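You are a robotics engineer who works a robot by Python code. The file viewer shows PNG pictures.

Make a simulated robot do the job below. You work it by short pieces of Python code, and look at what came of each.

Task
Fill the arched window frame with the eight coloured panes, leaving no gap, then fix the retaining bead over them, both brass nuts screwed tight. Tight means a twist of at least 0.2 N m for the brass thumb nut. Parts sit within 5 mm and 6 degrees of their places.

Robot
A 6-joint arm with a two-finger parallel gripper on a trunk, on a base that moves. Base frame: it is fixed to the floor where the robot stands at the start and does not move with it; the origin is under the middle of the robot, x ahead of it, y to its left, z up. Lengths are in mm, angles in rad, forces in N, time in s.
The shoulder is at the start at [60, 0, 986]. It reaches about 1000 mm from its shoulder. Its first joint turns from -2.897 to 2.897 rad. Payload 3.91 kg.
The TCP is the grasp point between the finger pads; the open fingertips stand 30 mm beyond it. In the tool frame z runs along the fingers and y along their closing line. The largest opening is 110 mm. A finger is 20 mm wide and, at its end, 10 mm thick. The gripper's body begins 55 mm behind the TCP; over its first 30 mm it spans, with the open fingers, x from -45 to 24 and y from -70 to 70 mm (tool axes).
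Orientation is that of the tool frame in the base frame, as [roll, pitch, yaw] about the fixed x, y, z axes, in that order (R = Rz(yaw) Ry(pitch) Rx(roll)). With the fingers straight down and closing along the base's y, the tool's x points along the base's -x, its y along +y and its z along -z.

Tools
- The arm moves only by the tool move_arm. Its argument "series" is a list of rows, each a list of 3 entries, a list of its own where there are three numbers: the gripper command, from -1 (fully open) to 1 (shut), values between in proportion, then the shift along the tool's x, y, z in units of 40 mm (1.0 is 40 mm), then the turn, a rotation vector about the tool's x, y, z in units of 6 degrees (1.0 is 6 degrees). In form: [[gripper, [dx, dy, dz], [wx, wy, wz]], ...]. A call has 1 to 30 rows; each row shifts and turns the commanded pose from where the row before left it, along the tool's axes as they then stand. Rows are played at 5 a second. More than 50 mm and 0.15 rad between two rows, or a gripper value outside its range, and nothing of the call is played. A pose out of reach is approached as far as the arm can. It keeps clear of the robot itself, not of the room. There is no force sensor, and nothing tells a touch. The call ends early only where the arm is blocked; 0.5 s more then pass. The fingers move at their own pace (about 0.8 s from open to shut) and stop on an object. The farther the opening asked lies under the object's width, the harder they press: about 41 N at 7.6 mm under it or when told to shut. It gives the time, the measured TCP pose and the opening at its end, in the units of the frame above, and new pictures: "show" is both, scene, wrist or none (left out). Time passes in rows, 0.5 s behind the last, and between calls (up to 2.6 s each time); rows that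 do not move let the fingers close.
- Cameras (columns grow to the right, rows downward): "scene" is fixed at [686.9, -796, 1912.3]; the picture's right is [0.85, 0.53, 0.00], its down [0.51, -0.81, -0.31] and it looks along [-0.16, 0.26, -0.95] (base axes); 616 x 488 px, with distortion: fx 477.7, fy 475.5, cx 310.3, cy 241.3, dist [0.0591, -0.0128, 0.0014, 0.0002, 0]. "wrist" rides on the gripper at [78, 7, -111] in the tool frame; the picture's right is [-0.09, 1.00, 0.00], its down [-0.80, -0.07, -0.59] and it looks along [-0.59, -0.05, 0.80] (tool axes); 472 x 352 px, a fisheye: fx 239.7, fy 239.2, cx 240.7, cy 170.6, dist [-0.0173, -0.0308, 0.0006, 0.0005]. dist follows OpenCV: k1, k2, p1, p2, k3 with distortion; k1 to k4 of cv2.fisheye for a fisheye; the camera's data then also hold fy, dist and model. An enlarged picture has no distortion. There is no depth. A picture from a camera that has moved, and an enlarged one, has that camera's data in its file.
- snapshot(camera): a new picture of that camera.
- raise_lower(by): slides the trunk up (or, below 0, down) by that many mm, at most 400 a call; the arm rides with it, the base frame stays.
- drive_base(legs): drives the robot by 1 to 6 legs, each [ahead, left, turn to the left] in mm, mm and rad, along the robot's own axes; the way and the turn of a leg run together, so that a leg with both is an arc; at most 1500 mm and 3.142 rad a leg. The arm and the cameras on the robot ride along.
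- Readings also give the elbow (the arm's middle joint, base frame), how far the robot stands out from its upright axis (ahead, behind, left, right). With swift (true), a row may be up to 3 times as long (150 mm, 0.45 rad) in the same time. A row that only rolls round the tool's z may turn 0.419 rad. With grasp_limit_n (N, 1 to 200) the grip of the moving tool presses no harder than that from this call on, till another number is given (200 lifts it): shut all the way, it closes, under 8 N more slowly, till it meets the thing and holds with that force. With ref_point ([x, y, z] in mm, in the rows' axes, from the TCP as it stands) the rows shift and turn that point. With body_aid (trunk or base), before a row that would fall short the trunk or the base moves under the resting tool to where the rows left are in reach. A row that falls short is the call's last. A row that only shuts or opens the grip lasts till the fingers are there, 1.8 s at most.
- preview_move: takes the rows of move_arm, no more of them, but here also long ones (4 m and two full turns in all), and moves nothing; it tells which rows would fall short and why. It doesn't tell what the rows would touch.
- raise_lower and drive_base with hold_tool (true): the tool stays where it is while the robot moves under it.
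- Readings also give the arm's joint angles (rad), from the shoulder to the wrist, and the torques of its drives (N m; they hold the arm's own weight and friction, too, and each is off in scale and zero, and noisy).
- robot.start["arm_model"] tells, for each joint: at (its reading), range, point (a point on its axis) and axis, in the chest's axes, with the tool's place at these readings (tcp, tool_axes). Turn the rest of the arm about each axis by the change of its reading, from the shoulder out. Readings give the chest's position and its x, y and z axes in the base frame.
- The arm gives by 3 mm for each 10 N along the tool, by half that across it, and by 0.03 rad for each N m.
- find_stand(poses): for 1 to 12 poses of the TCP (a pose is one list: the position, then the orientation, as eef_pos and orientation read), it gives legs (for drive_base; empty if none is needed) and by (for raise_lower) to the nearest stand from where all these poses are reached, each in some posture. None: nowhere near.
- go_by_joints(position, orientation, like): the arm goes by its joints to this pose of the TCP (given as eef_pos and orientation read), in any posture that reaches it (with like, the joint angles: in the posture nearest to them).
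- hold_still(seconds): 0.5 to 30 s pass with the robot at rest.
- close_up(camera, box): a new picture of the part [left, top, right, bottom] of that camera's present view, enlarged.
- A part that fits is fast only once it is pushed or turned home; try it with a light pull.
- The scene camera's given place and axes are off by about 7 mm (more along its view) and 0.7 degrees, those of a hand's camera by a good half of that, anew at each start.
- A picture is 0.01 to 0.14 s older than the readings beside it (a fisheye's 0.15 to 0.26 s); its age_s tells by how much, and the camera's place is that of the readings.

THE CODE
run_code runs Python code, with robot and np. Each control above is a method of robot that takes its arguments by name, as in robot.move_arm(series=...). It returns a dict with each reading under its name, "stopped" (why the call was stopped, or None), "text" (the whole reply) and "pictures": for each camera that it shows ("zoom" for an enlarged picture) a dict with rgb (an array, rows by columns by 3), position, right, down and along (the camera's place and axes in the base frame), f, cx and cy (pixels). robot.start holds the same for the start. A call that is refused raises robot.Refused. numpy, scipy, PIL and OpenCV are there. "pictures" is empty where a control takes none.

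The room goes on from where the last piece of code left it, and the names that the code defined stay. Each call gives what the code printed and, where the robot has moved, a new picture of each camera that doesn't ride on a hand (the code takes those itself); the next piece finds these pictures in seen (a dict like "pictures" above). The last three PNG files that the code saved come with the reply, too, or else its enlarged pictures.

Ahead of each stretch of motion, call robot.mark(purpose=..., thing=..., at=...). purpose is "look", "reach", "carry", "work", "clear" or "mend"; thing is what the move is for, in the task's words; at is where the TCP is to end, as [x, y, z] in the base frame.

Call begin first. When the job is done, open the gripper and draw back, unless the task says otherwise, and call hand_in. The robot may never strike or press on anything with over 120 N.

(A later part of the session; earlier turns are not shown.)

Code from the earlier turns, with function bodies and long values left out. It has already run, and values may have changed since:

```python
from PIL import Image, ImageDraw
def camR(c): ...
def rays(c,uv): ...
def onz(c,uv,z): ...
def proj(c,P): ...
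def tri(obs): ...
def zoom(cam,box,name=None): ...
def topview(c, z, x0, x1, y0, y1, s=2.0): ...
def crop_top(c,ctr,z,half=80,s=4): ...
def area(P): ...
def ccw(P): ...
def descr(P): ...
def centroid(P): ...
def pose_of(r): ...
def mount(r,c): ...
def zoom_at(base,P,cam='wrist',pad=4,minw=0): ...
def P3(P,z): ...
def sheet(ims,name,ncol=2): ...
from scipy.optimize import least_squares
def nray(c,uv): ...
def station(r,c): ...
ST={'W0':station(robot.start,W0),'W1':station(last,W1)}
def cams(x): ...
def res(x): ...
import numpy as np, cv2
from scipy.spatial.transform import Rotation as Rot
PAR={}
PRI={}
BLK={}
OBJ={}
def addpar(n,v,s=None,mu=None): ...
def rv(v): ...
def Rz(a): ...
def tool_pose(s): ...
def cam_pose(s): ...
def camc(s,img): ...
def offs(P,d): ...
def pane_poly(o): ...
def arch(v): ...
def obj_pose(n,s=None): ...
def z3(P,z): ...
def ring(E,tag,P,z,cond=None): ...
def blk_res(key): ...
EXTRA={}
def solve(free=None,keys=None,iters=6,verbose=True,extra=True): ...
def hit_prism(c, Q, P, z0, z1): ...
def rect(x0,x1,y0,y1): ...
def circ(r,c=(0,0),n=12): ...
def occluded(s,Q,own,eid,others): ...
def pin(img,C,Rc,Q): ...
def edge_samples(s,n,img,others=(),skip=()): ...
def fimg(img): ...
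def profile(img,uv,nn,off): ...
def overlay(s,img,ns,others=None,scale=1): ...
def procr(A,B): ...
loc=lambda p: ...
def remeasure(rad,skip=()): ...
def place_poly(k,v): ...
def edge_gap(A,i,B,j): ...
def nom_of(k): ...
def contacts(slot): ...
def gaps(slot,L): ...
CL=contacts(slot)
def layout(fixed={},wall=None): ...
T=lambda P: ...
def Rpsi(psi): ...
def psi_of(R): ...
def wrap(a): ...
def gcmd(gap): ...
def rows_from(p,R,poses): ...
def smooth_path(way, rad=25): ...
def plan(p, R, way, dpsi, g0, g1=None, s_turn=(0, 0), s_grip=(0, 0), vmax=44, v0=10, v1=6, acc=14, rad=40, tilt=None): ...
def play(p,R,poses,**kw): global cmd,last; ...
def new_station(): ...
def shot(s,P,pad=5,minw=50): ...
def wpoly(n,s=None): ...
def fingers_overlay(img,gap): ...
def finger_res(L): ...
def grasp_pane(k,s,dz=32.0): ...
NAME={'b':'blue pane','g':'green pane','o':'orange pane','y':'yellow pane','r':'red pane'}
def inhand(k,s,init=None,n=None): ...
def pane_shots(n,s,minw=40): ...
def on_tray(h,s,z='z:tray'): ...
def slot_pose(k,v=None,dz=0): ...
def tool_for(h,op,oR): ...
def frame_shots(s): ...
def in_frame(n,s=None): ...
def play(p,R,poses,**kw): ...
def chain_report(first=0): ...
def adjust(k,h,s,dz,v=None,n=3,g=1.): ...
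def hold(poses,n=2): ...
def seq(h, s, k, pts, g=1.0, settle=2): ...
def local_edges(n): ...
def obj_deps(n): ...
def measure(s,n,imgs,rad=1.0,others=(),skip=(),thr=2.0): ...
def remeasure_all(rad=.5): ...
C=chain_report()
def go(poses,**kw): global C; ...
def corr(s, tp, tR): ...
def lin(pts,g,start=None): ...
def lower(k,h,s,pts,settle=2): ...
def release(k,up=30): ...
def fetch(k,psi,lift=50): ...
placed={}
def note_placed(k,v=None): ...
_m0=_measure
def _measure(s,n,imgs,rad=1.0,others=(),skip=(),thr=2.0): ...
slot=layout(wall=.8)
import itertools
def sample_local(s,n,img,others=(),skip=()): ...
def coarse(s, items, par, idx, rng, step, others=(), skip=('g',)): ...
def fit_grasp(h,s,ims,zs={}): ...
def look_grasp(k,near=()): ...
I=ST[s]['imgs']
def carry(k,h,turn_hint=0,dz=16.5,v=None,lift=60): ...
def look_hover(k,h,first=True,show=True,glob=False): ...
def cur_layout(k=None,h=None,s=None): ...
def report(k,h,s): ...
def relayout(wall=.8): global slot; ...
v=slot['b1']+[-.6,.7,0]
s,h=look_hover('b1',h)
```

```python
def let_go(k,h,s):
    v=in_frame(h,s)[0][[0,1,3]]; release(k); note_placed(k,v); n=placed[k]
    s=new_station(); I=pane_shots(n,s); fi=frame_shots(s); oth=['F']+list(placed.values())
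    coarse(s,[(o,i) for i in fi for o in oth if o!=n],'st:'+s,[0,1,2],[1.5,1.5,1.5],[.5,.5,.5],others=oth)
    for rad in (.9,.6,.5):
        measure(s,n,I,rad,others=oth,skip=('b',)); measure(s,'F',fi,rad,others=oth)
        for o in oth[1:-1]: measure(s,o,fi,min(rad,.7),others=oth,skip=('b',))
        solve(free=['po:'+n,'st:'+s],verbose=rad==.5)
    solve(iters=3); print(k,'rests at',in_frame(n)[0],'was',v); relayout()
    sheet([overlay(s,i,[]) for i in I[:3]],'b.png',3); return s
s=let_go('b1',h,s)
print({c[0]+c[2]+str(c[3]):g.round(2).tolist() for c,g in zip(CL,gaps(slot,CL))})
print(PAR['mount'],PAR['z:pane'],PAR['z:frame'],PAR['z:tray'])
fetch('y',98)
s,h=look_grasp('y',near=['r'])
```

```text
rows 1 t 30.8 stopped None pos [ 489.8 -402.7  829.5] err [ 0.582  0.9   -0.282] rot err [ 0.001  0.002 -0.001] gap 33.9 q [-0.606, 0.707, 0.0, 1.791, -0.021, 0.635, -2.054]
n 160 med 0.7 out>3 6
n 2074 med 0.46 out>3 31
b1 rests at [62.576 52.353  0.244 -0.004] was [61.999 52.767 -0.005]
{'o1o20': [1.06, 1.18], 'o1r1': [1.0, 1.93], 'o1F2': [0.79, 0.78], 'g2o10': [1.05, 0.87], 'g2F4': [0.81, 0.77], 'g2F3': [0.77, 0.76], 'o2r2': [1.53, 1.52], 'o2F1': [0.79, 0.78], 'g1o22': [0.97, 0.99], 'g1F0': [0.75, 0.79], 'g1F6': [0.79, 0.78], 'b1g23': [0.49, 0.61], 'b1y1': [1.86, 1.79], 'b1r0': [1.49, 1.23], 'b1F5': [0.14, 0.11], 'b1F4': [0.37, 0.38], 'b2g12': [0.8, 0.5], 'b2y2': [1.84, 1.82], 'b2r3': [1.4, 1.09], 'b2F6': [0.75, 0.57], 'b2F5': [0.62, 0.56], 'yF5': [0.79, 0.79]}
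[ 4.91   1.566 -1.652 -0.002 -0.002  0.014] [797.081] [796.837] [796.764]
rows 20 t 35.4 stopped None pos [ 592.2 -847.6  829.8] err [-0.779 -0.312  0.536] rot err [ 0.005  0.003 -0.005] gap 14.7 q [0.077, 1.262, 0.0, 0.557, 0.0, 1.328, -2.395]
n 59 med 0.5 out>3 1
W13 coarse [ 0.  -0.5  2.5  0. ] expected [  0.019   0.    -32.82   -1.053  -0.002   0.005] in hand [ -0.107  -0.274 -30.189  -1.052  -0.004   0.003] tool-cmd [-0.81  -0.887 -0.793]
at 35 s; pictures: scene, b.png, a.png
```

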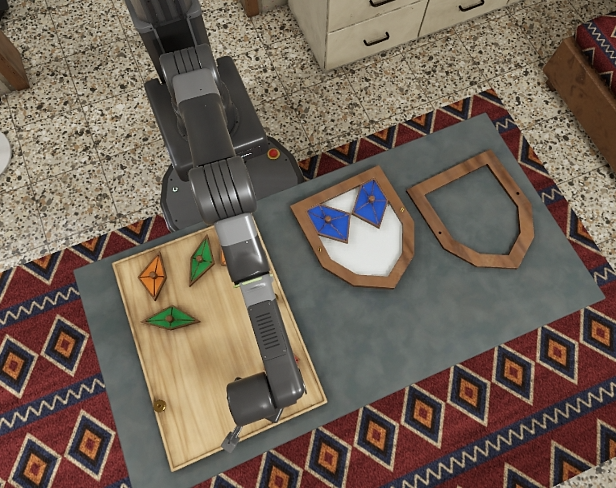

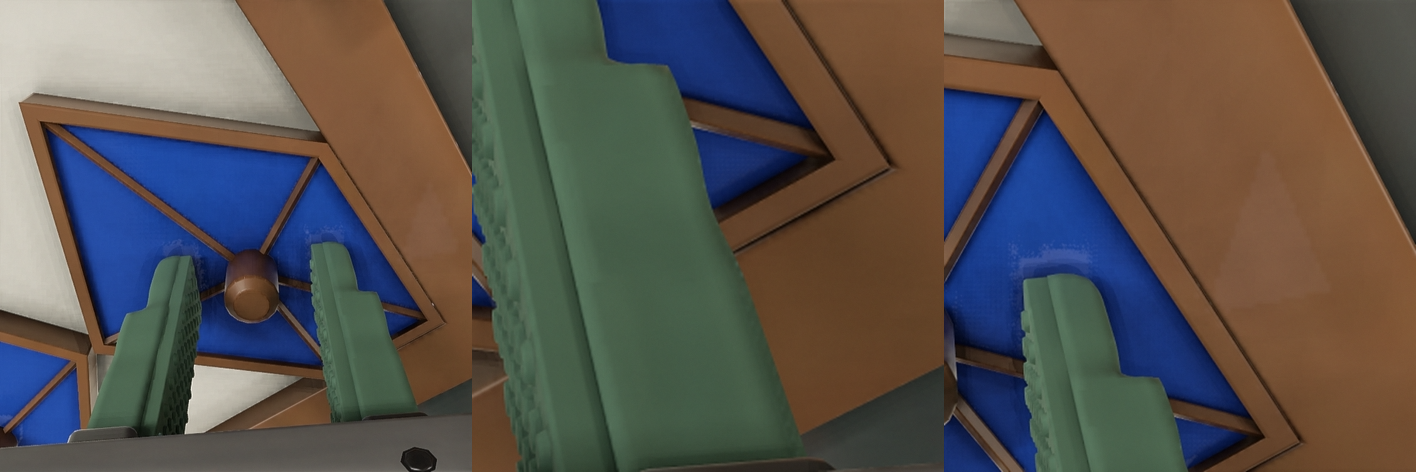

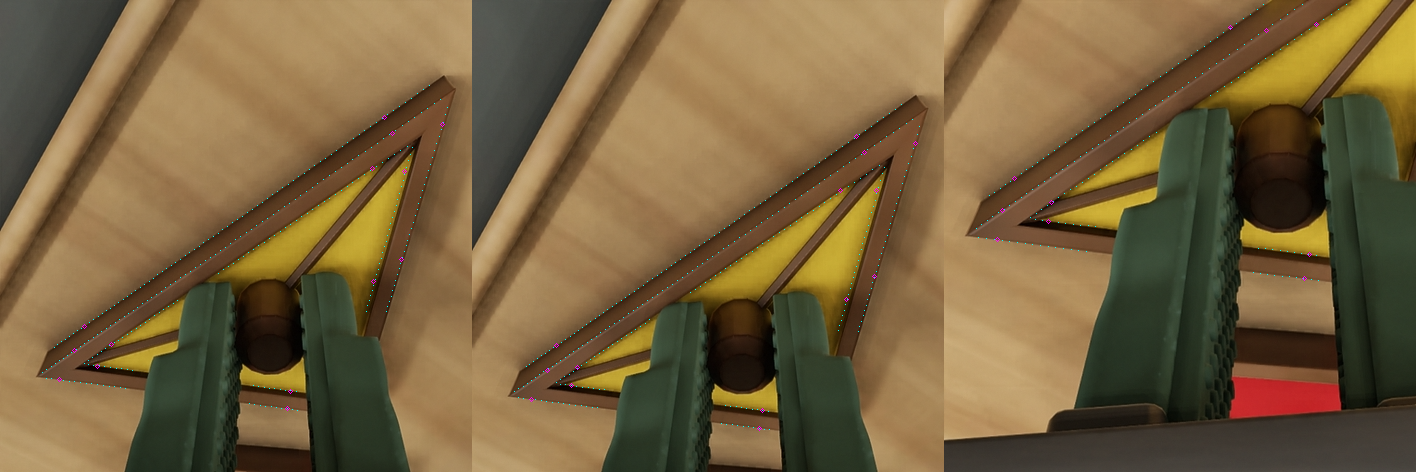

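```python
solve(); remeasure_all(.5); solve(); relayout()
for t_ in 'bghoyr': print(t_,*descr(PAR['sh:'+t_].reshape(-1,2)))
print(PAR['fin'],PAR['pdim'],PAR['po:'+h],obj_pose(h,s)[0],PAR['z:tray'],PAR['st:'+s])
print({c[0]+c[2]+str(c[3]):g.round(2).tolist() for c,g in zip(CL,gaps(slot,CL))})
def resid_report(th=2.5,keys=None):
    for key in keys or BLK:
        if not BLK[key]: continue
        r=blk_res(key); ids=np.concatenate([[e if isinstance(e,str) else 'P']*len(d) for e,d,_ in BLK[key]]) 
        bad={str(i):round(float(r[ids==i].mean()),1) for i in set(ids) if abs(r[ids==i].mean())>th}
        print(key,len(r),round(float(np.median(abs(r))),2),bad)
resid_report(2)
I=ST['W9']['imgs']; sheet([overlay('W9',i,[o],scale=1.3) for i,o in zip(I[6:9],['o2','g2','g1'])],'a.png',3)
```

```text
n 2133 med 0.44 out>3 33
n 2139 med 0.45 out>3 30
b [40.928 71.779 79.529 80.232 84.486] [134.982  90.053 134.037  78.823 102.106]
g [72.396 72.614 81.609 79.753] [ 45.989 148.896  45.179 119.936]
h [72.358 71.908 79.612 81.006] [ 45.339 148.841  46.015 119.806]
o [81.389 73.22  62.168 69.181] [ 52.646 106.56   59.296 141.498]
y [116.465  82.206  82.506] [44.898 45.107 89.995]
r [80.106 69.687 68.981 79.875] [ 65.821 107.783  77.633 108.763]
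[102.512 145.649  64.33  208.878 247.152] [11.366  4.061  7.858 14.   ] [  0.292  -0.324 -30.73   -1.054  -0.004   0.004] [ 592.401 -847.345  797.776] [797.049] [-0.016 -0.24  -1.08  -0.     0.    -0.   ]
{'o1o20': [1.07, 1.17], 'o1r1': [1.02, 1.89], 'o1F2': [0.79, 0.78], 'g2o10': [1.06, 0.86], 'g2F4': [0.81, 0.77], 'g2F3': [0.77, 0.76], 'o2r2': [1.52, 1.5], 'o2F1': [0.79, 0.78], 'g1o22': [0.97, 1.0], 'g1F0': [0.75, 0.79], 'g1F6': [0.79, 0.78], 'b1g23': [0.49, 0.58], 'b1y1': [1.81, 1.61], 'b1r0': [1.48, 1.23], 'b1F5': [0.15, 0.12], 'b1F4': [0.38, 0.39], 'b2g12': [0.74, 0.49], 'b2y2': [1.85, 1.57], 'b2r3': [1.39, 1.1], 'b2F6': [0.74, 0.58], 'b2F5': [0.65, 0.59], 'yF5': [0.79, 0.78]}
('S', 'o1') 24 0.34 {'t3': -2.1}
('W1', 'o1') 24 0.29 {}
('S', 'g2') 20 0.52 {'t3': -2.7}
('W1', 'g2') 24 0.18 {}
('S', 'o2') 16 0.55 {'t0': -2.9}
('W1', 'o2') 20 0.64 {'t3': -2.9}
('S', 'g1') 18 1.64 {'t0': -2.3, 't1': -2.6, 'i1': 2.1}
('W1', 'g1') 24 0.26 {}
('S', 'b1') 18 0.84 {'t3': -2.4}
('W1', 'b1') 24 0.66 {}
('S', 'b2') 24 0.71 {'t4': -2.0, 't1': -2.1}
('S', 'y') 8 0.87 {}
('S', 'r') 10 1.04 {}
('W1', 'r') 24 0.85 {'t0': -4.0, 't1': 2.2}
('S', 'F') 156 0.66 {}
('W0', 'F') 78 0.3 {}
('W1', 'F') 110 0.51 {'i4': 2.3}
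('W2', 'b2') 26 0.36 {}
('W2', 'y') 16 0.44 {'t0': -2.2}
('W2', 'r') 24 0.53 {'t1': -2.1, 'i1': 2.0}
('W3', 'b2@W3') 72 0.38 {}
('W3', 'y') 8 0.29 {}
('W3', 'r') 24 0.27 {'t1': -2.1}
('W4', 'F') 60 0.5 {}
('W5', 'F') 40 0.61 {}
('W6', 'F') 42 0.31 {}
('W7', 'F') 52 0.36 {}
('W4', 'b2@W4') 74 0.43 {}
('W5', 'b2@W4') 72 0.35 {}
('W6', 'b2@W4') 72 0.36 {}
('W7', 'b2@W4') 66 0.33 {}
('W8', 'b2F') 70 0.44 {}
('W8', 'F') 48 0.3 {}
('W9', 'b1@W9') 84 0.53 {}
('W9', 'o2') 14 0.24 {}
('W9', 'g2') 24 0.25 {}
('W9', 'g1') 22 0.18 {}
('W10', 'b1@W10') 80 0.55 {'t1': 3.5}
('W10', 'F') 80 0.47 {}
('W10', 'b2F') 36 0.2 {}
('W11', 'b1@W11') 78 0.54 {'t1': 4.3}
('W11', 'F') 74 0.58 {}
('W11', 'b2F') 22 0.31 {}
('W12', 'b1F') 80 0.44 {}
('W12', 'F') 64 0.49 {}
('W12', 'b2F') 16 0.41 {}
('W13', 'y@W13') 52 0.38 {}
('W13', 'r') 4 0.78 {}
at 35 s; pictures: a.png
```

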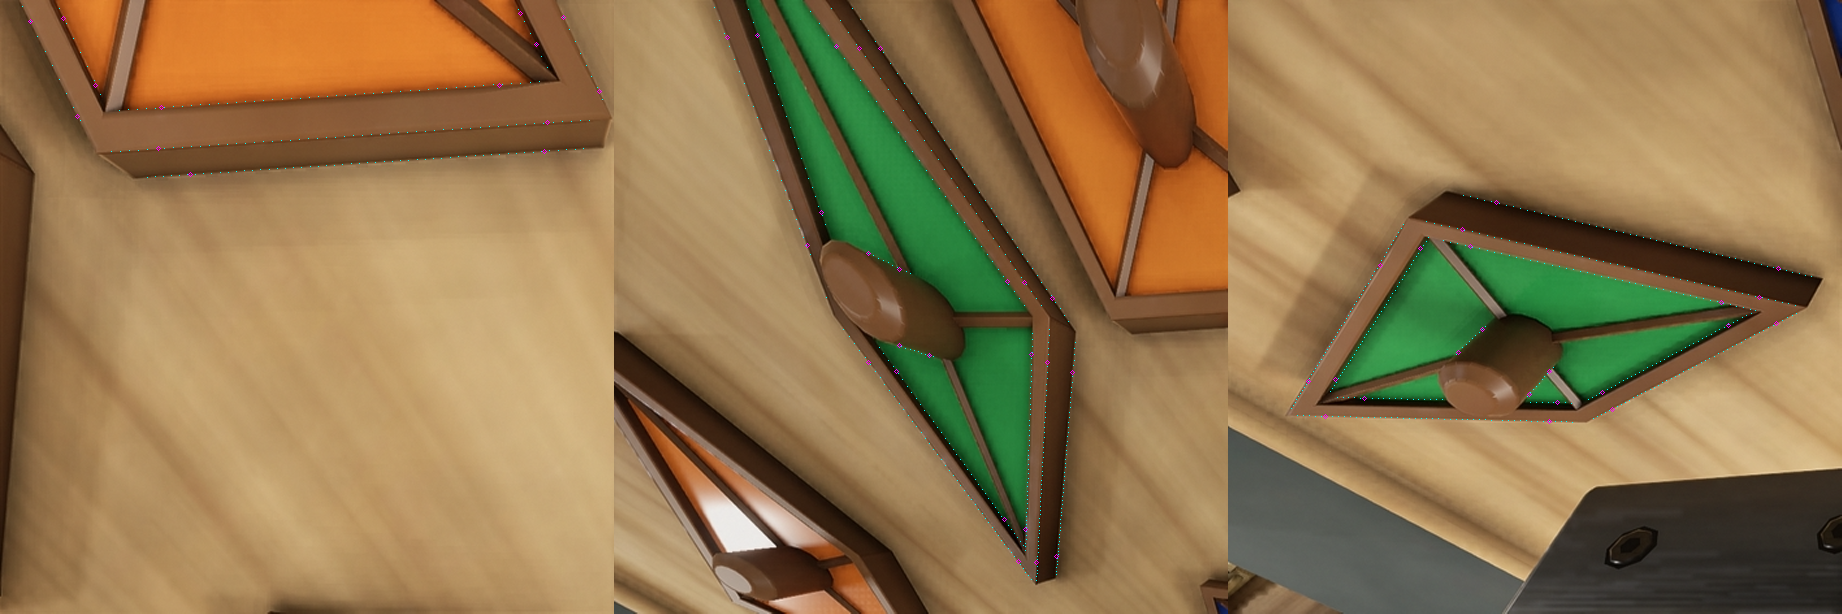

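```python
def sym_res():
    D=lambda t_:descr(PAR['sh:'+t_].reshape(-1,2)); (Lg,Ag),(Lh,Ah),(Lr,Ar),(Ly,Ay)=D('g'),D('h'),D('r'),D('y')
    return np.r_[(Lg-Lh[[1,0,3,2]])/.05,(Ag[1]-Ah[1])/.03,(Lr[0]-Lr[3])/.05,(Lr[1]-Lr[2])/.05,(Ly[1]-Ly[2])/.05]
EXTRA['sym']=(sym_res,['sh:g','sh:h','sh:r','sh:y'])
def _measure(s,n,imgs,rad=1.0,others=(),skip=(),thr=2.0):
    r=_m0(s,n,imgs,rad,others,skip,thr); C_,_=cam_pose(s); p,R=obj_pose(n,s); c=(C_-p)@R; E=local_edges(n); out=[]
    for e,d,sg in BLK[(s,n)]:
        k,A,B,x=E[e]
        if e[0]=='g': sg*=2.5
        if k=='L' and x is None:
            f=np.array([(B-A)[1],-(B-A)[0],0])@(c-A)
            if (e[0]=='t' and f>0) or (e[0]=='i' and f<0): sg*=3
        out.append((e,d,sg))
    BLK[(s,n)]=out; return r
remeasure_all(.5); solve(); remeasure_all(.5); solve(); relayout()
for t_ in 'bghoyr': print(t_,*descr(PAR['sh:'+t_].reshape(-1,2)))
print(PAR['fin'],PAR['pdim'],PAR['po:'+h],obj_pose(h,s)[0],PAR['z:tray'],PAR['z:pane'],PAR['z:frame'])
print({c[0]+c[2]+str(c[3]):g.round(2).tolist() for c,g in zip(CL,gaps(slot,CL))})
def own(k): return np.array([k in(c[0],c[2]) and (c[2]=='F' or c[0] in placed or c[2] in placed) for c in CL])
def centred(k):
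    L=cur_layout(); m=own(k)
    so=least_squares(lambda x:np.exp(-gaps({**L,k:x},CL)[m].ravel()*2),slot[k]); print('centred',so.x-slot[k],gaps({**L,k:so.x},CL)[m].ravel()); return so.x
slot['y']=centred('y')
C=chain_report(first=5)
```

```text
n 2153 med 0.35 out>3 13
n 2147 med 0.34 out>3 14
b [40.916 71.809 79.481 80.238 84.464] [135.02   90.029 134.027  78.84  102.084]
g [72.086 72.681 81.453 79.694] [ 46.07  148.864  45.215 119.851]
h [72.687 72.086 79.677 81.423] [ 45.179 148.87   46.03  119.922]
o [81.435 73.315 62.218 69.226] [ 52.656 106.547  59.272 141.526]
y [116.513  82.343  82.35 ] [44.969 44.974 90.057]
r [80.093 69.262 69.251 80.079] [ 65.835 108.136  77.865 108.163]
[102.564 145.714  64.405 208.891 247.205] [11.38  4.04  7.91 14.  ] [  0.032  -0.608 -30.617  -1.053  -0.003   0.002] [ 592.711 -847.681  797.823] [797.007] [797.232] [796.97]
{'o1o20': [1.02, 1.06], 'o1r1': [1.03, 1.7], 'o1F2': [0.78, 0.78], 'g2o10': [0.97, 0.8], 'g2F4': [0.78, 0.78], 'g2F3': [0.78, 0.77], 'o2r2': [1.83, 1.34], 'o2F1': [0.79, 0.78], 'g1o22': [0.82, 1.06], 'g1F0': [0.76, 0.77], 'g1F6': [0.78, 0.8], 'b1g23': [0.72, 0.8], 'b1y1': [1.78, 1.69], 'b1r0': [1.4, 1.37], 'b1F5': [0.17, 0.12], 'b1F4': [0.43, 0.37], 'b2g12': [0.65, 0.4], 'b2y2': [1.8, 1.67], 'b2r3': [1.18, 1.19], 'b2F6': [0.79, 0.66], 'b2F5': [0.72, 0.67], 'yF5': [0.79, 0.79]}
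centred [-0.01   0.504  0.001] [1.402 1.351 1.42  1.337 1.321 1.259]
[ 1.418 -0.87  -1.52   0.001 -0.001 -0.   ]
[[-1.081 -1.232 -0.765  3.687  0.148  5.204]
 [ 0.468 -0.112  0.503  1.472 -3.578  4.663]
 [-0.815 -1.039  0.777  1.774  2.529  1.282]
 [ 0.82   0.177 -0.008  3.997 -1.015 -0.72 ]
 [ 0.657  0.821  0.453  0.815  1.283 -1.087]
 [ 0.233  0.39  -1.303  1.302  3.306 -1.068]
 [-0.709 -0.425 -0.919  3.778  0.711 -3.671]]
at 35 s; pictures: none, as the robot has not moved
```

```python
carry('y',h,-158)
s,h=look_hover('y',h)
```

```text
turn -158.4996493342906
rows 25 t 41.3 stopped None pos [ 497.6 -333.   843.5] err [ 1.683  0.907 -0.589] rot err [0.001 0.002 0.   ] gap 14.7 q [-0.761, 0.681, 0.0, 1.766, 0.005, 0.698, 1.203]
n 184 med 0.41 out>3 6
W14 in hand [  0.27   -0.327 -31.123  -1.061  -0.015  -0.016] in frame [-1.569 21.238 16.475 -0.008] tilt [-0.02  -0.005] off [-1.714  0.527 -0.008] tool-cmd [1.093 1.22  0.48 ] [ 0.002  0.001 -0.001]
  gaps {'b1y1': [2.72, 1.99], 'b2y2': [0.06, -0.7], 'yF5': [1.38, 2.26]}
at 41 s; pictures: scene, a.png
```

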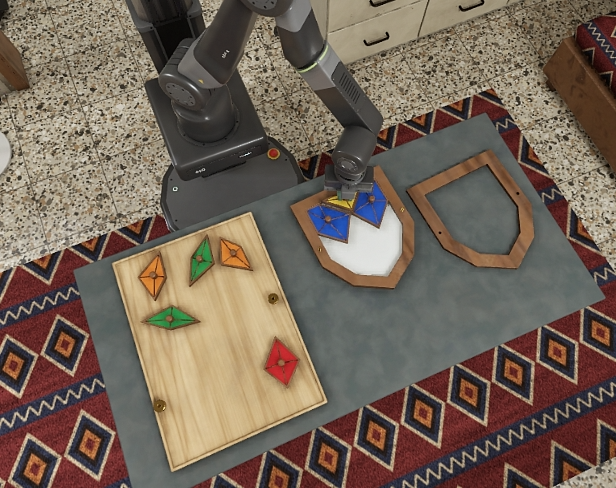

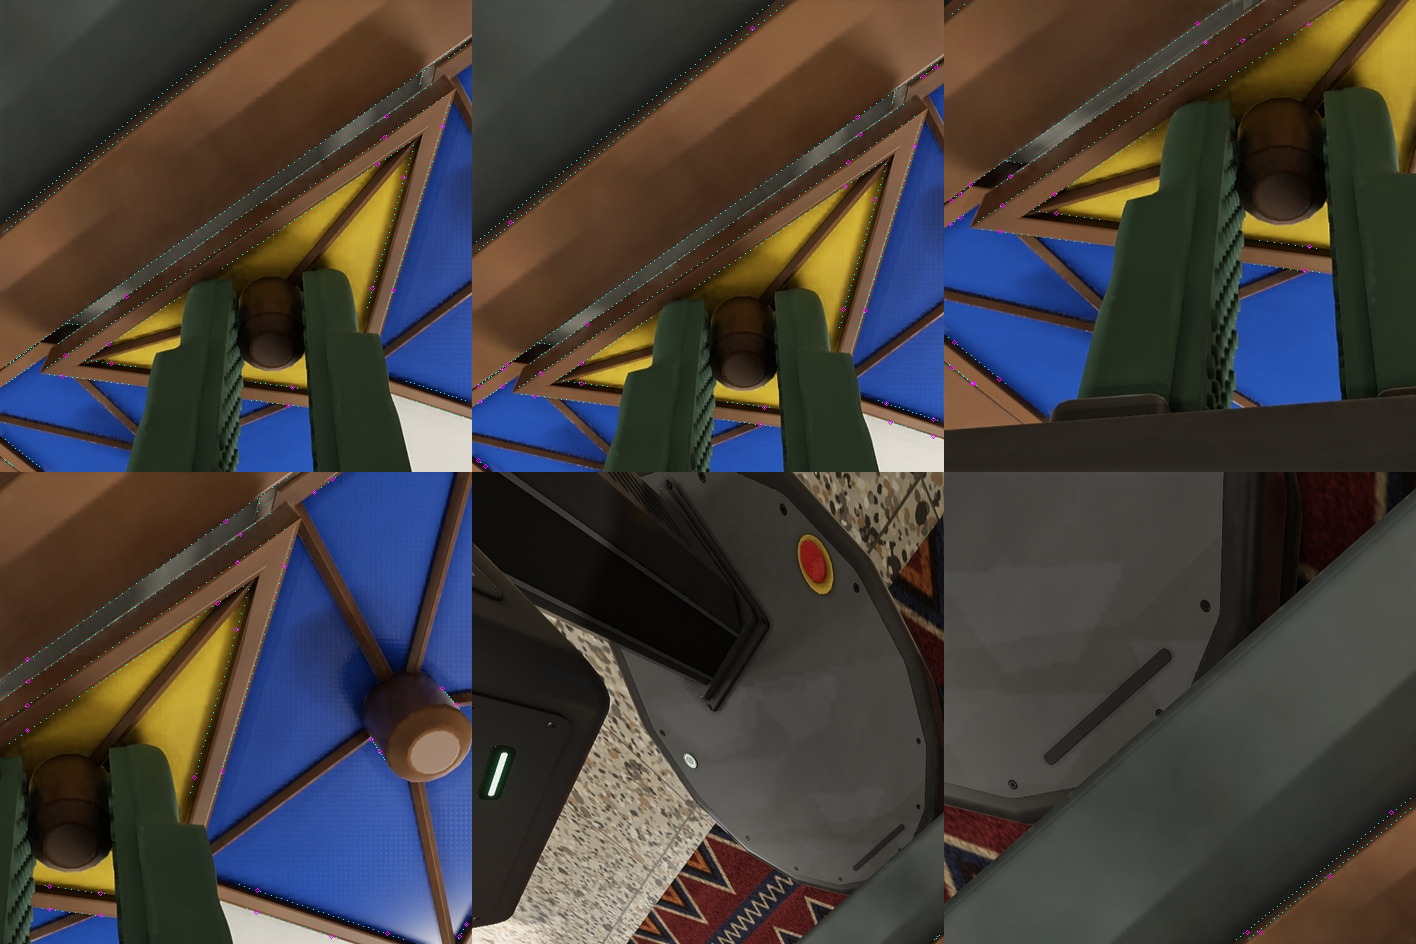

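```python
I=ST[s]['imgs']; I13=ST['W13']['imgs']
print([(i['f'],i['cx'],i['cy']) for i in (I[0],I13[0])])
a=overlay(s,I[0],[h],scale=3)[150:1300]; b=overlay('W13',I13[0],['y@W13'],scale=3)[150:1300]
Image.fromarray(a).save('a.png'); Image.fromarray(b).save('b.png')
resid_report(1.5,[k for k in BLK if k[0]==s])
```

```text
[(690.2, 276.5, 388.3), (695.4, 275.1, 392.5)]
('W14', 'y@W14') 52 0.54 {}
('W14', 'F') 58 0.73 {'b0': -3.3, 'f6': -1.9}
('W14', 'b2F') 52 0.29 {'t2': 2.0}
('W14', 'b1F') 22 0.29 {}
at 41 s; pictures: a.png, b.png
```

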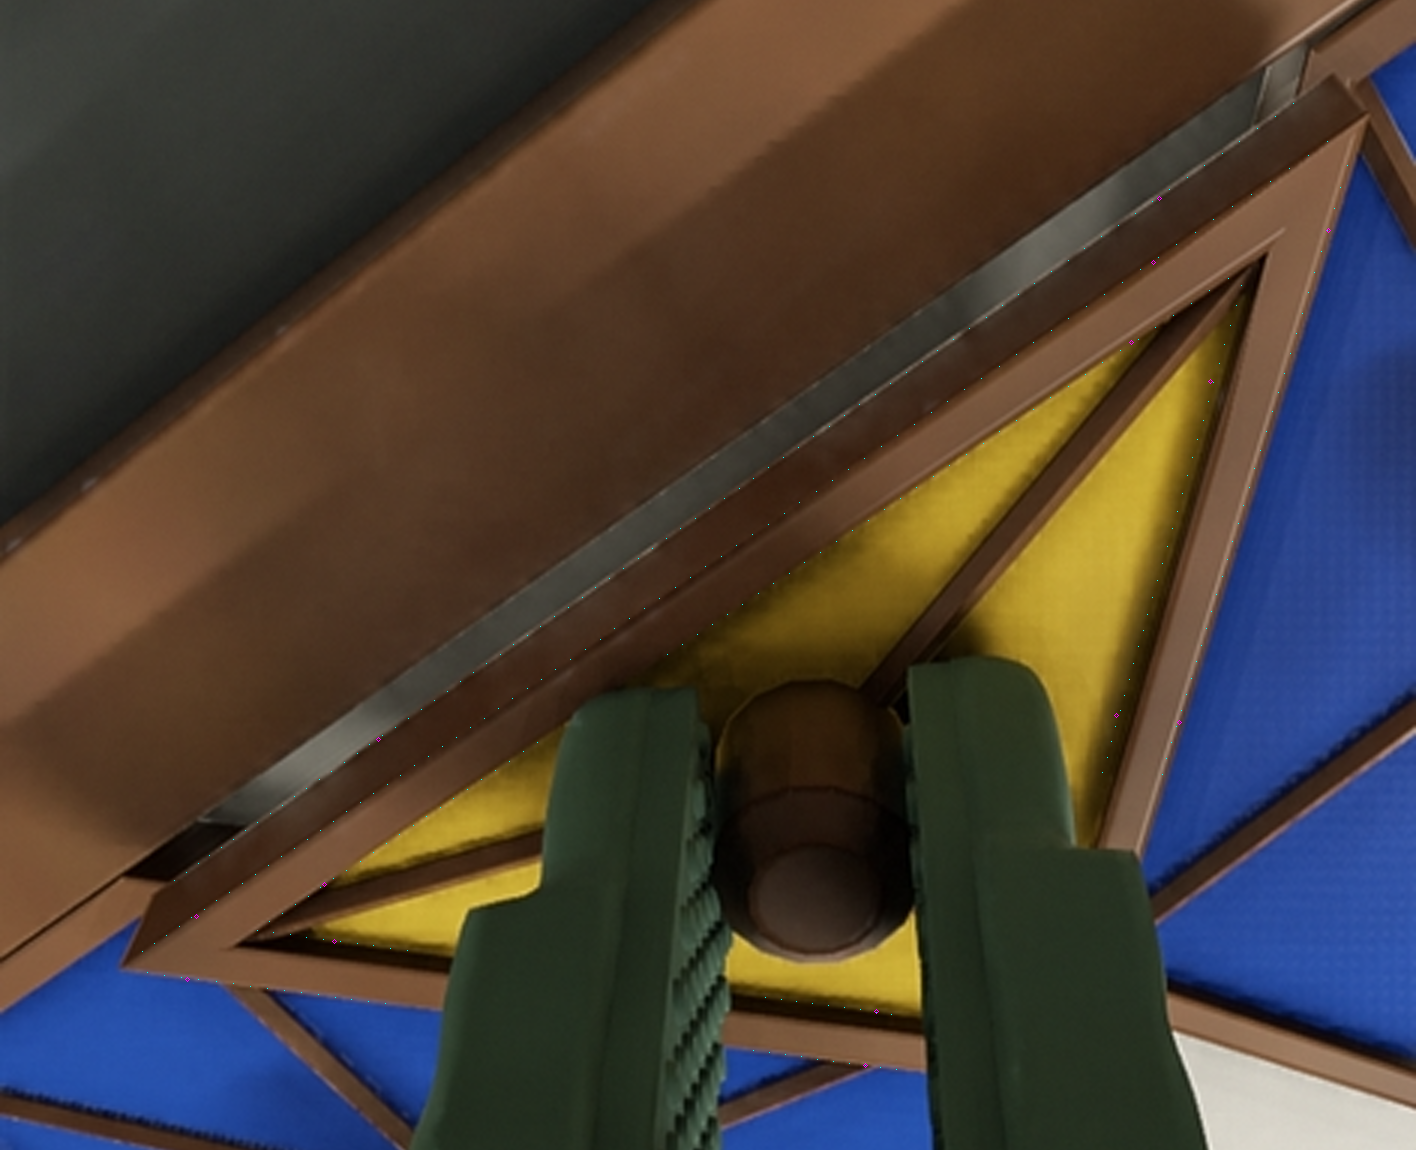

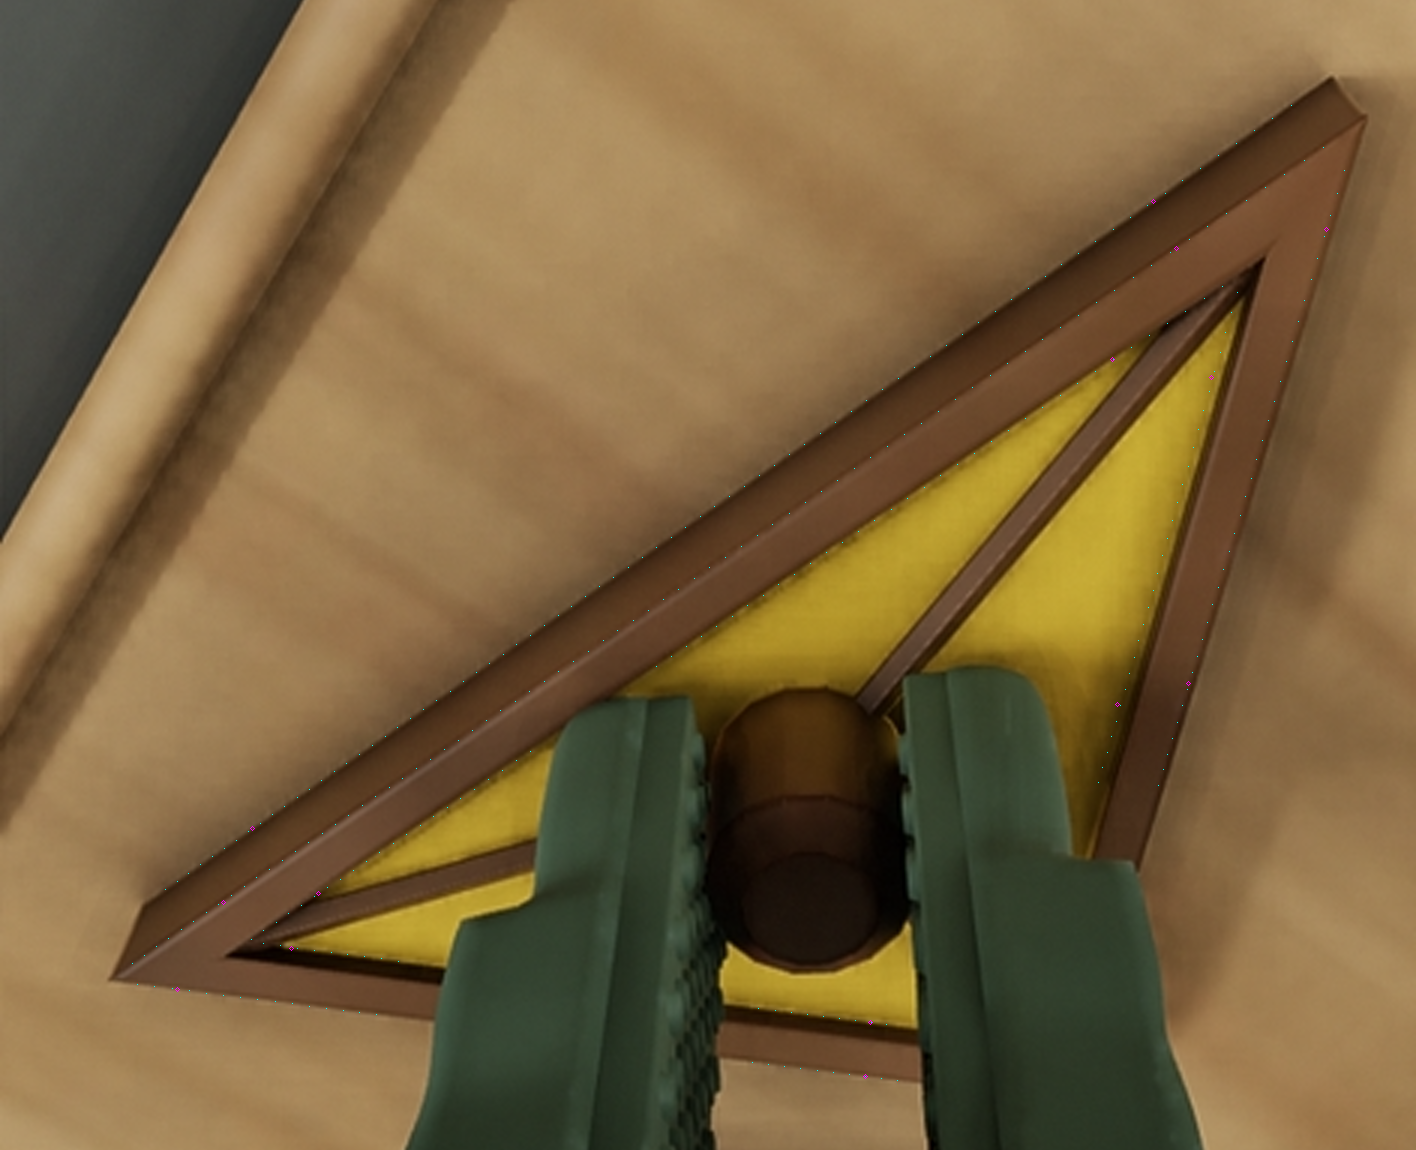

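```python
HS=np.array([.4,.3,.12,.01,.003,.004])
PRI['po:'+h]=(PAR['po:y@W13'].copy(),HS); solve(free=['po:'+h,'st:'+s]); report('y',h,s); resid_report(1.5,[k for k in BLK if k[0]==s])
```

```text
n 184 med 0.43 out>3 6
W14 in hand [  0.147  -0.478 -30.623  -1.055  -0.004  -0.004] in frame [-1.499 21.057 16.975 -0.003] tilt [-0.005  0.   ] off [-1.643  0.346 -0.003] tool-cmd [1.093 1.22  0.48 ] [ 0.002  0.001 -0.001]
  gaps {'b1y1': [2.49, 2.19], 'b2y2': [0.1, -0.23], 'yF5': [1.5, 1.78]}
('W14', 'y@W14') 52 0.7 {}
('W14', 'F') 58 0.73 {'b0': -3.3, 'f6': -1.9}
('W14', 'b2F') 52 0.29 {'t2': 2.0}
('W14', 'b1F') 22 0.29 {}
at 41 s; pictures: none, as the robot has not moved
```

```python
def look_hover(k,h,first=True,show=True,glob=False,loose=1):
    s=new_station(); others=list(placed.values())
    if first:
        h0=h; h=inhand(k,s,PAR['po:'+h0].copy()); PRI['po:'+h]=(PAR['po:'+h].copy(),HS*loose)
    ims=pane_shots(h,s); fi=frame_shots(s); oth=['F',h]+others
    d=coarse(s,[(o,i) for i in fi for o in ['F']+others],'st:'+s,[0,1,2],[1.5,1.5,1.5],[.5,.5,.5],others=oth)
    for rad in (.9,.6,.5):
        measure(s,h,ims,min(rad,.7),others=oth,skip=('k',)); measure(s,'F',fi+ims[1:],rad,others=oth)
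        for o in others: measure(s,o,fi+ims[1:],min(rad,.7),others=oth,skip=('b',))
        sd=solve(free=['po:'+h,'st:'+s],verbose=rad==.5)
    if glob: solve()
    report(k,h,s); r=blk_res((s,h)); print('  pane fit',len(r),np.median(abs(r)).round(2))
    if show: sheet([overlay(s,i,oth) for i in (ims+fi[3:])[:6]],'a.png',3)
    return s,h
lower('y',h,s,[(slot['y'],14.0,2)])
s,h=look_hover('y',h,first=False)
```

```text
rows 4 t 42.2 stopped None pos [ 494.9 -334.9  840.2] err [ 0.196  0.357 -0.915] rot err [-0.003  0.005 -0.002] gap 14.7 q [-0.757, 0.684, 0.0, 1.775, 0.005, 0.688, 1.199]
n 246 med 0.53 out>3 2
W15 in hand [  0.113  -0.485 -30.64   -1.056  -0.006  -0.005] in frame [ 0.995 20.144 13.753 -0.005] tilt [-0.007  0.001] off [ 0.85  -0.566 -0.005] tool-cmd [0.301 0.87  0.249] [-0.002  0.004 -0.005]
  gaps {'b1y1': [1.49, 1.01], 'b2y2': [2.56, 2.05], 'yF5': [0.46, 0.99]}
  pane fit 52 0.42
at 42 s; pictures: scene, a.png
```

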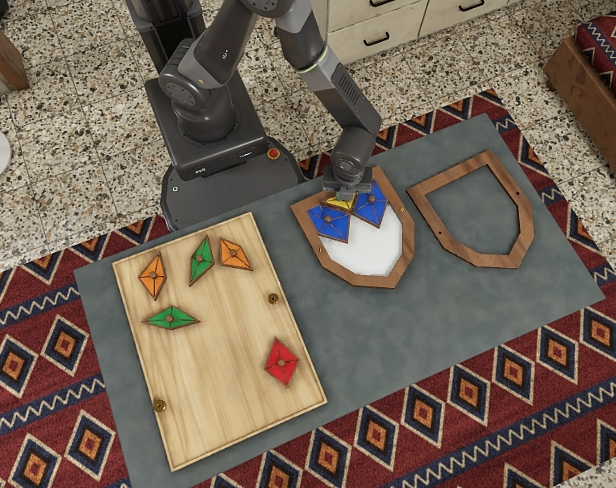

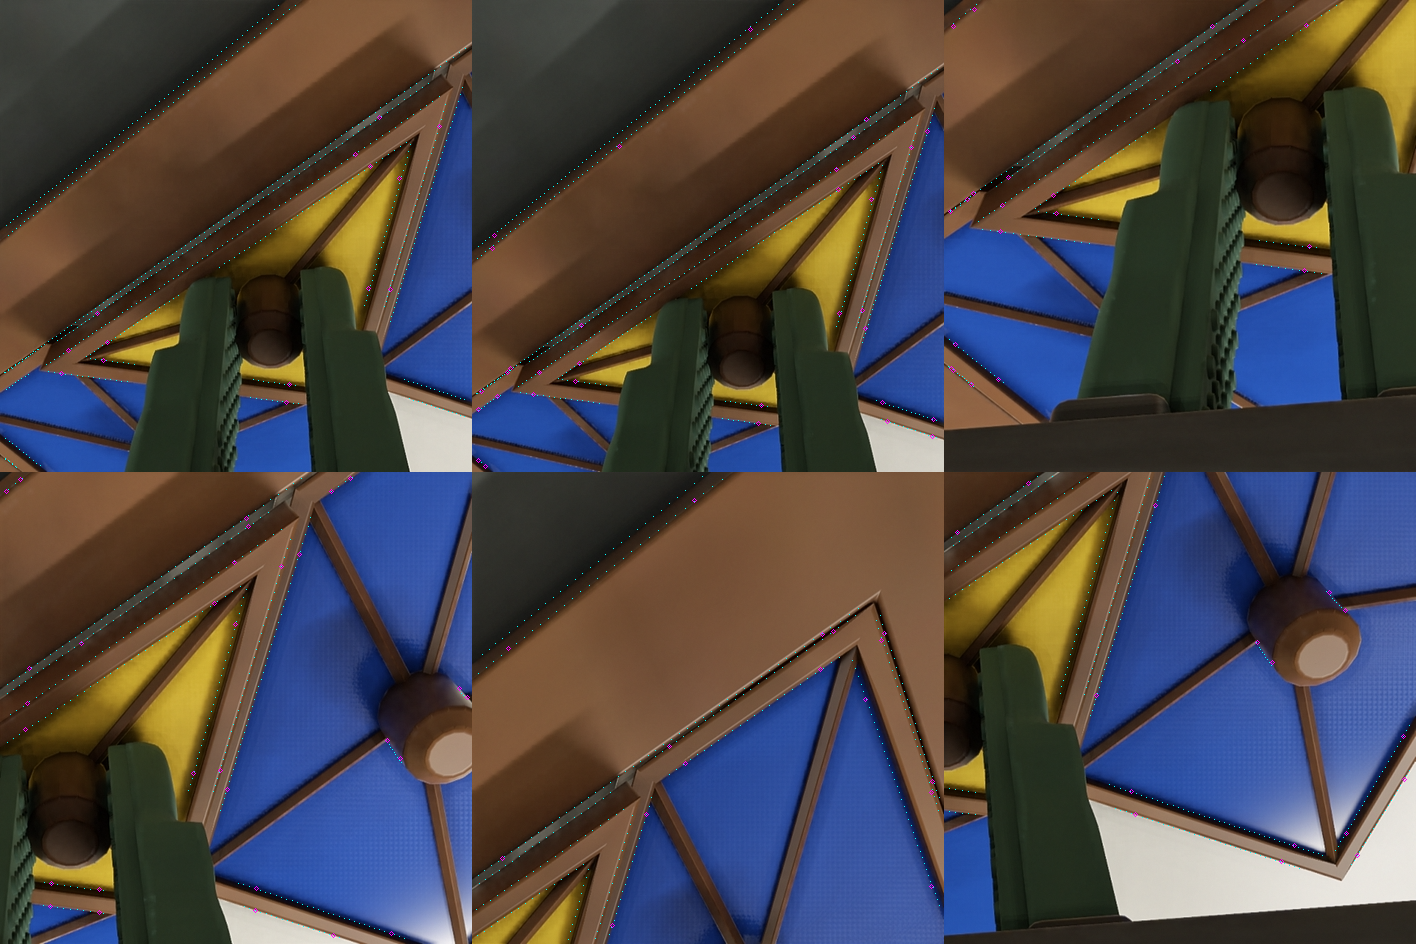

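```python
def part(k,h,s,gain=.8):
    cur=in_frame(h,s)[0][[0,1,3]]; d=slot[k]-cur; d[2]=wrap(d[2]); return cur+gain*d
v=part('y',h,s)
lower('y',h,s,[(v,13.2,1),(v,8,2),(v,0.2,2)])
s,h=look_hover('y',h)
```

```text
rows 7 t 43.7 stopped None pos [ 494.6 -335.4  829.1] err [-0.697 -0.332  1.535] rot err [-0.002  0.002  0.   ] gap 14.7 q [-0.756, 0.712, 0.0, 1.778, 0.014, 0.649, 1.182]
n 198 med 0.55 out>3 6
W16 in hand [  0.033  -0.481 -30.594  -1.057  -0.007  -0.004] in frame [ 0.365 20.581  1.64   0.001] tilt [0.002 0.003] off [ 0.22  -0.13   0.002] tool-cmd [0.303 0.639 1.642] [ 0.002  0.005 -0.002]
  gaps {'b1y1': [1.25, 1.33], 'b2y2': [1.62, 1.68], 'yF5': [1.28, 1.04]}
  pane fit 44 0.36
at 44 s; pictures: scene, a.png
```

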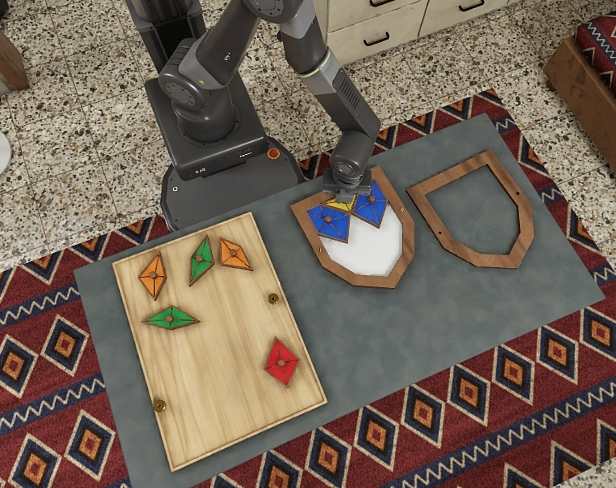

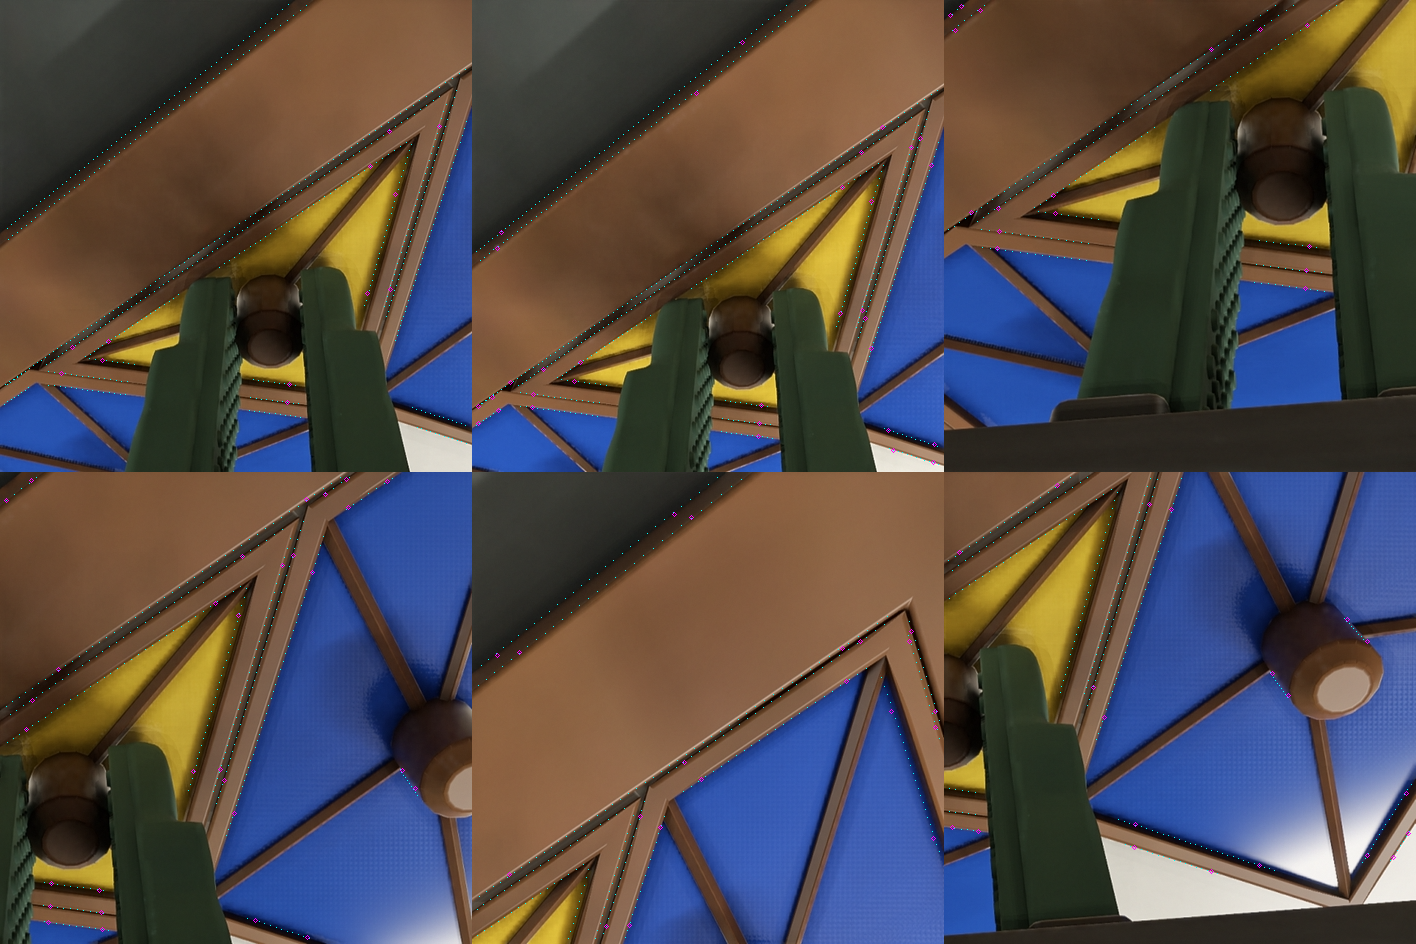

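```python
def let_go(k,h,s):
    v=in_frame(h,s)[0][[0,1,3]]; release(k); note_placed(k,v); n=placed[k]
    s=new_station(); I=pane_shots(n,s); fi=frame_shots(s); oth=['F']+list(placed.values())
    coarse(s,[(o,i) for i in fi for o in oth if o!=n],'st:'+s,[0,1,2],[1.5,1.5,1.5],[.5,.5,.5],others=oth)
    coarse(s,[(n,I[0])],'po:'+n,[0,1],[1,1],[.25,.25],others=oth,skip=('b',))
    for rad in (.7,.6,.5):
        measure(s,n,I,rad,others=oth,skip=('b',)); measure(s,'F',fi,rad,others=oth)
        for o in oth[1:-1]: measure(s,o,fi+I[1:],min(rad,.7),others=oth,skip=('b',))
        solve(free=['po:'+n,'st:'+s],verbose=rad==.5)
    # free height, as a check that it lies flush
    OBJ['tmp']={a:b for a,b in OBJ[n].items() if a!='z'}; q=PAR['po:'+n]; addpar('po:tmp',[q[0],q[1],PAR['z:pane'][0],q[2],0,0],[3,3,3,.1,.004,.004]); BLK[(s,'tmp')]=BLK[(s,n)]
    solve(free=['po:tmp'],keys=[(s,'tmp')],verbose=False,extra=False); BLK.pop((s,'tmp')); print('free height',in_frame('tmp'))
    solve(iters=3); print(k,'rests at',in_frame(n)[0],'was',v); relayout()
    sheet([overlay(s,i,[]) for i in I[:3]],'b.png',3); return s
s=let_go('y',h,s)
fetch('g2',-66)
s,h=look_grasp('g2',near=['o2','o1','g1'])
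```

```text
rows 1 t 44.5 stopped None pos [ 495.8 -334.7  827.9] err [0.503 0.368 0.335] rot err [-0.003  0.002  0.   ] gap 33.7 q [-0.756, 0.712, 0.0, 1.78, 0.012, 0.648, 1.183]
n 198 med 0.71 out>3 5
free height (array([ 0.549, 20.918,  0.932,  0.001]), array([-0.004, -0.004]))
n 2921 med 0.4 out>3 13
y rests at [ 0.748 21.545  0.203  0.003] was [ 0.365 20.581  0.001]
rows 18 t 49.1 stopped None pos [ 281.1 -661.4  829.2] err [ 0.878 -2.18  -0.867] rot err [0.004 0.001 0.003] gap 14.6 q [0.215, 0.663, 0.0, 1.887, -0.002, 0.599, 0.323]
n 85 med 0.42 out>3 1
W18 coarse [ 1.5  0.  -1.   0. ] expected [ -1.502   0.    -31.926  -1.948   0.     -0.003] in hand [  0.309   0.103 -32.87   -1.949   0.     -0.004] tool-cmd [-0.147 -0.054  0.319]
at 49 s; pictures: scene, b.png, a.png
```

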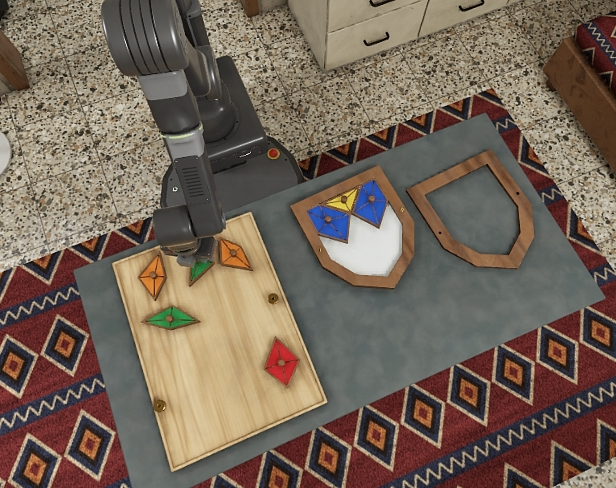

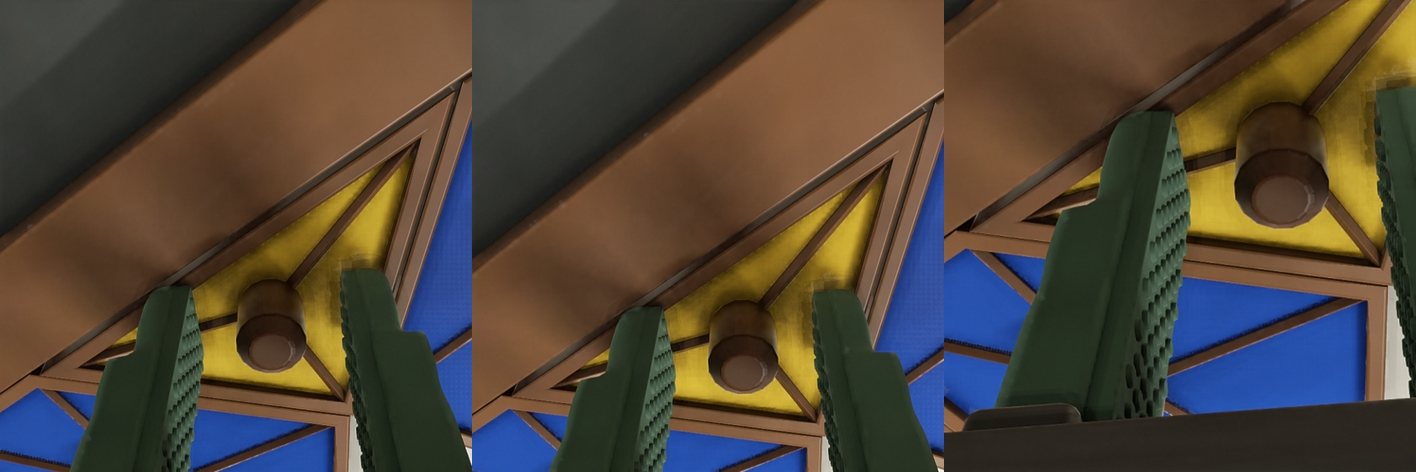

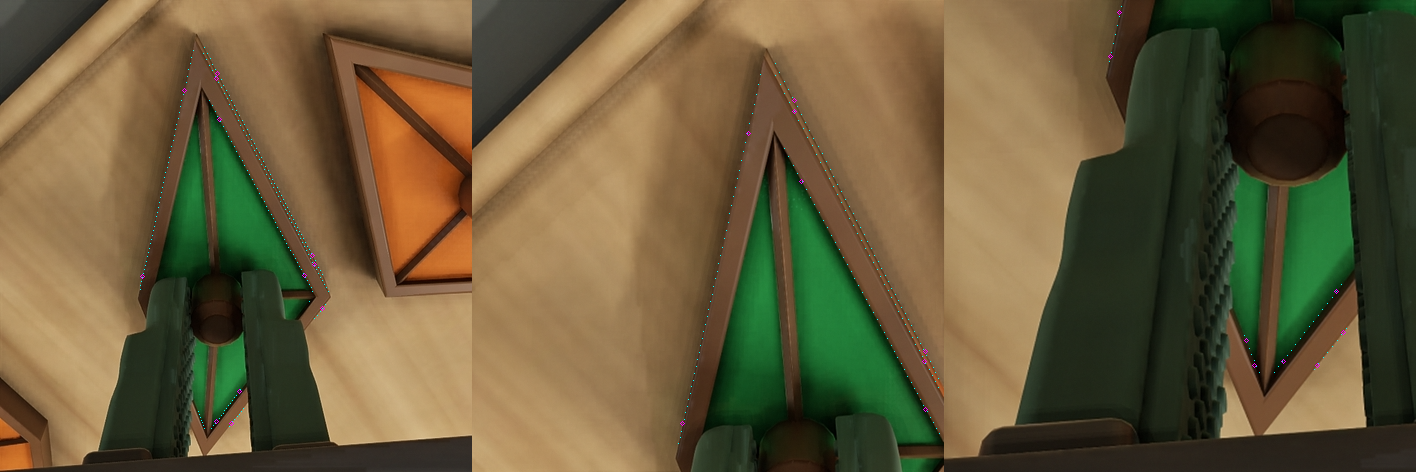

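```python
def gap_pose(k,want,w=None):
    L=cur_layout(); m=own(k)
    so=least_squares(lambda x:((gaps({**L,k:x},CL)[m]-np.array(want)[:,None])*(1 if w is None else np.array(w)[:,None])).ravel(),slot[k])
    print([c[0]+c[2]+str(c[3]) for c,a in zip(CL,m) if a],so.x-slot[k],gaps({**L,k:so.x},CL)[m].ravel()); return so.x
solve(iters=3); relayout()
vin=gap_pose('g2',[6,1.8,1.8]); vend=gap_pose('g2',[.5,.5,.5],[.6,1,1])
print(in_frame('b1F')[0],in_frame('b2F')[0],in_frame('yF')[0])
```

```text
n 3006 med 0.39 out>3 14
['g2F4', 'g2F3', 'b1g23'] [-5.154  6.379 -0.002] [5.879 6.095 1.808 1.866 1.762 1.892]
['g2F4', 'g2F3', 'b1g23'] [ 0.502 -0.73  -0.004] [0.21  0.566 0.513 0.714 0.594 0.569]
[62.464 52.114  0.201 -0.004] [-62.252  52.624   0.201   0.007] [ 0.752 21.557  0.201  0.002]
at 49 s; pictures: none, as the robot has not moved
```

```python
slot['g2']=vend
carry('g2',h,56,v=vin)
s,h=look_hover('g2',h); print('from way in',in_frame(h,s)[0][[0,1,3]]-vin)
```

```text
turn 56.85185284543776
rows 15 t 52.8 stopped None pos [ 565.  -459.4  846.5] err [ 0.127  1.181 -0.342] rot err [-0.001 -0.004  0.   ] gap 14.6 q [-0.487, 0.798, 0.0, 1.504, 0.003, 0.84, 0.031]
n 170 med 0.38 out>3 1
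W19 in hand [  0.181   0.063 -32.852  -1.947   0.001  -0.004] in frame [ 72.482 145.515  15.614   0.001] tilt [ 0.004 -0.008] off [-6.06   7.283  0.003] tool-cmd [ 0.141  0.297 -0.865] [-0.001 -0.005 -0.   ]
  gaps {'g2F4': [6.29, 6.4], 'g2F3': [2.16, 2.11], 'b1g23': [1.6, 1.84]}
  pane fit 48 0.42
from way in [-0.404  0.174  0.001]
at 53 s; pictures: scene, a.png
```

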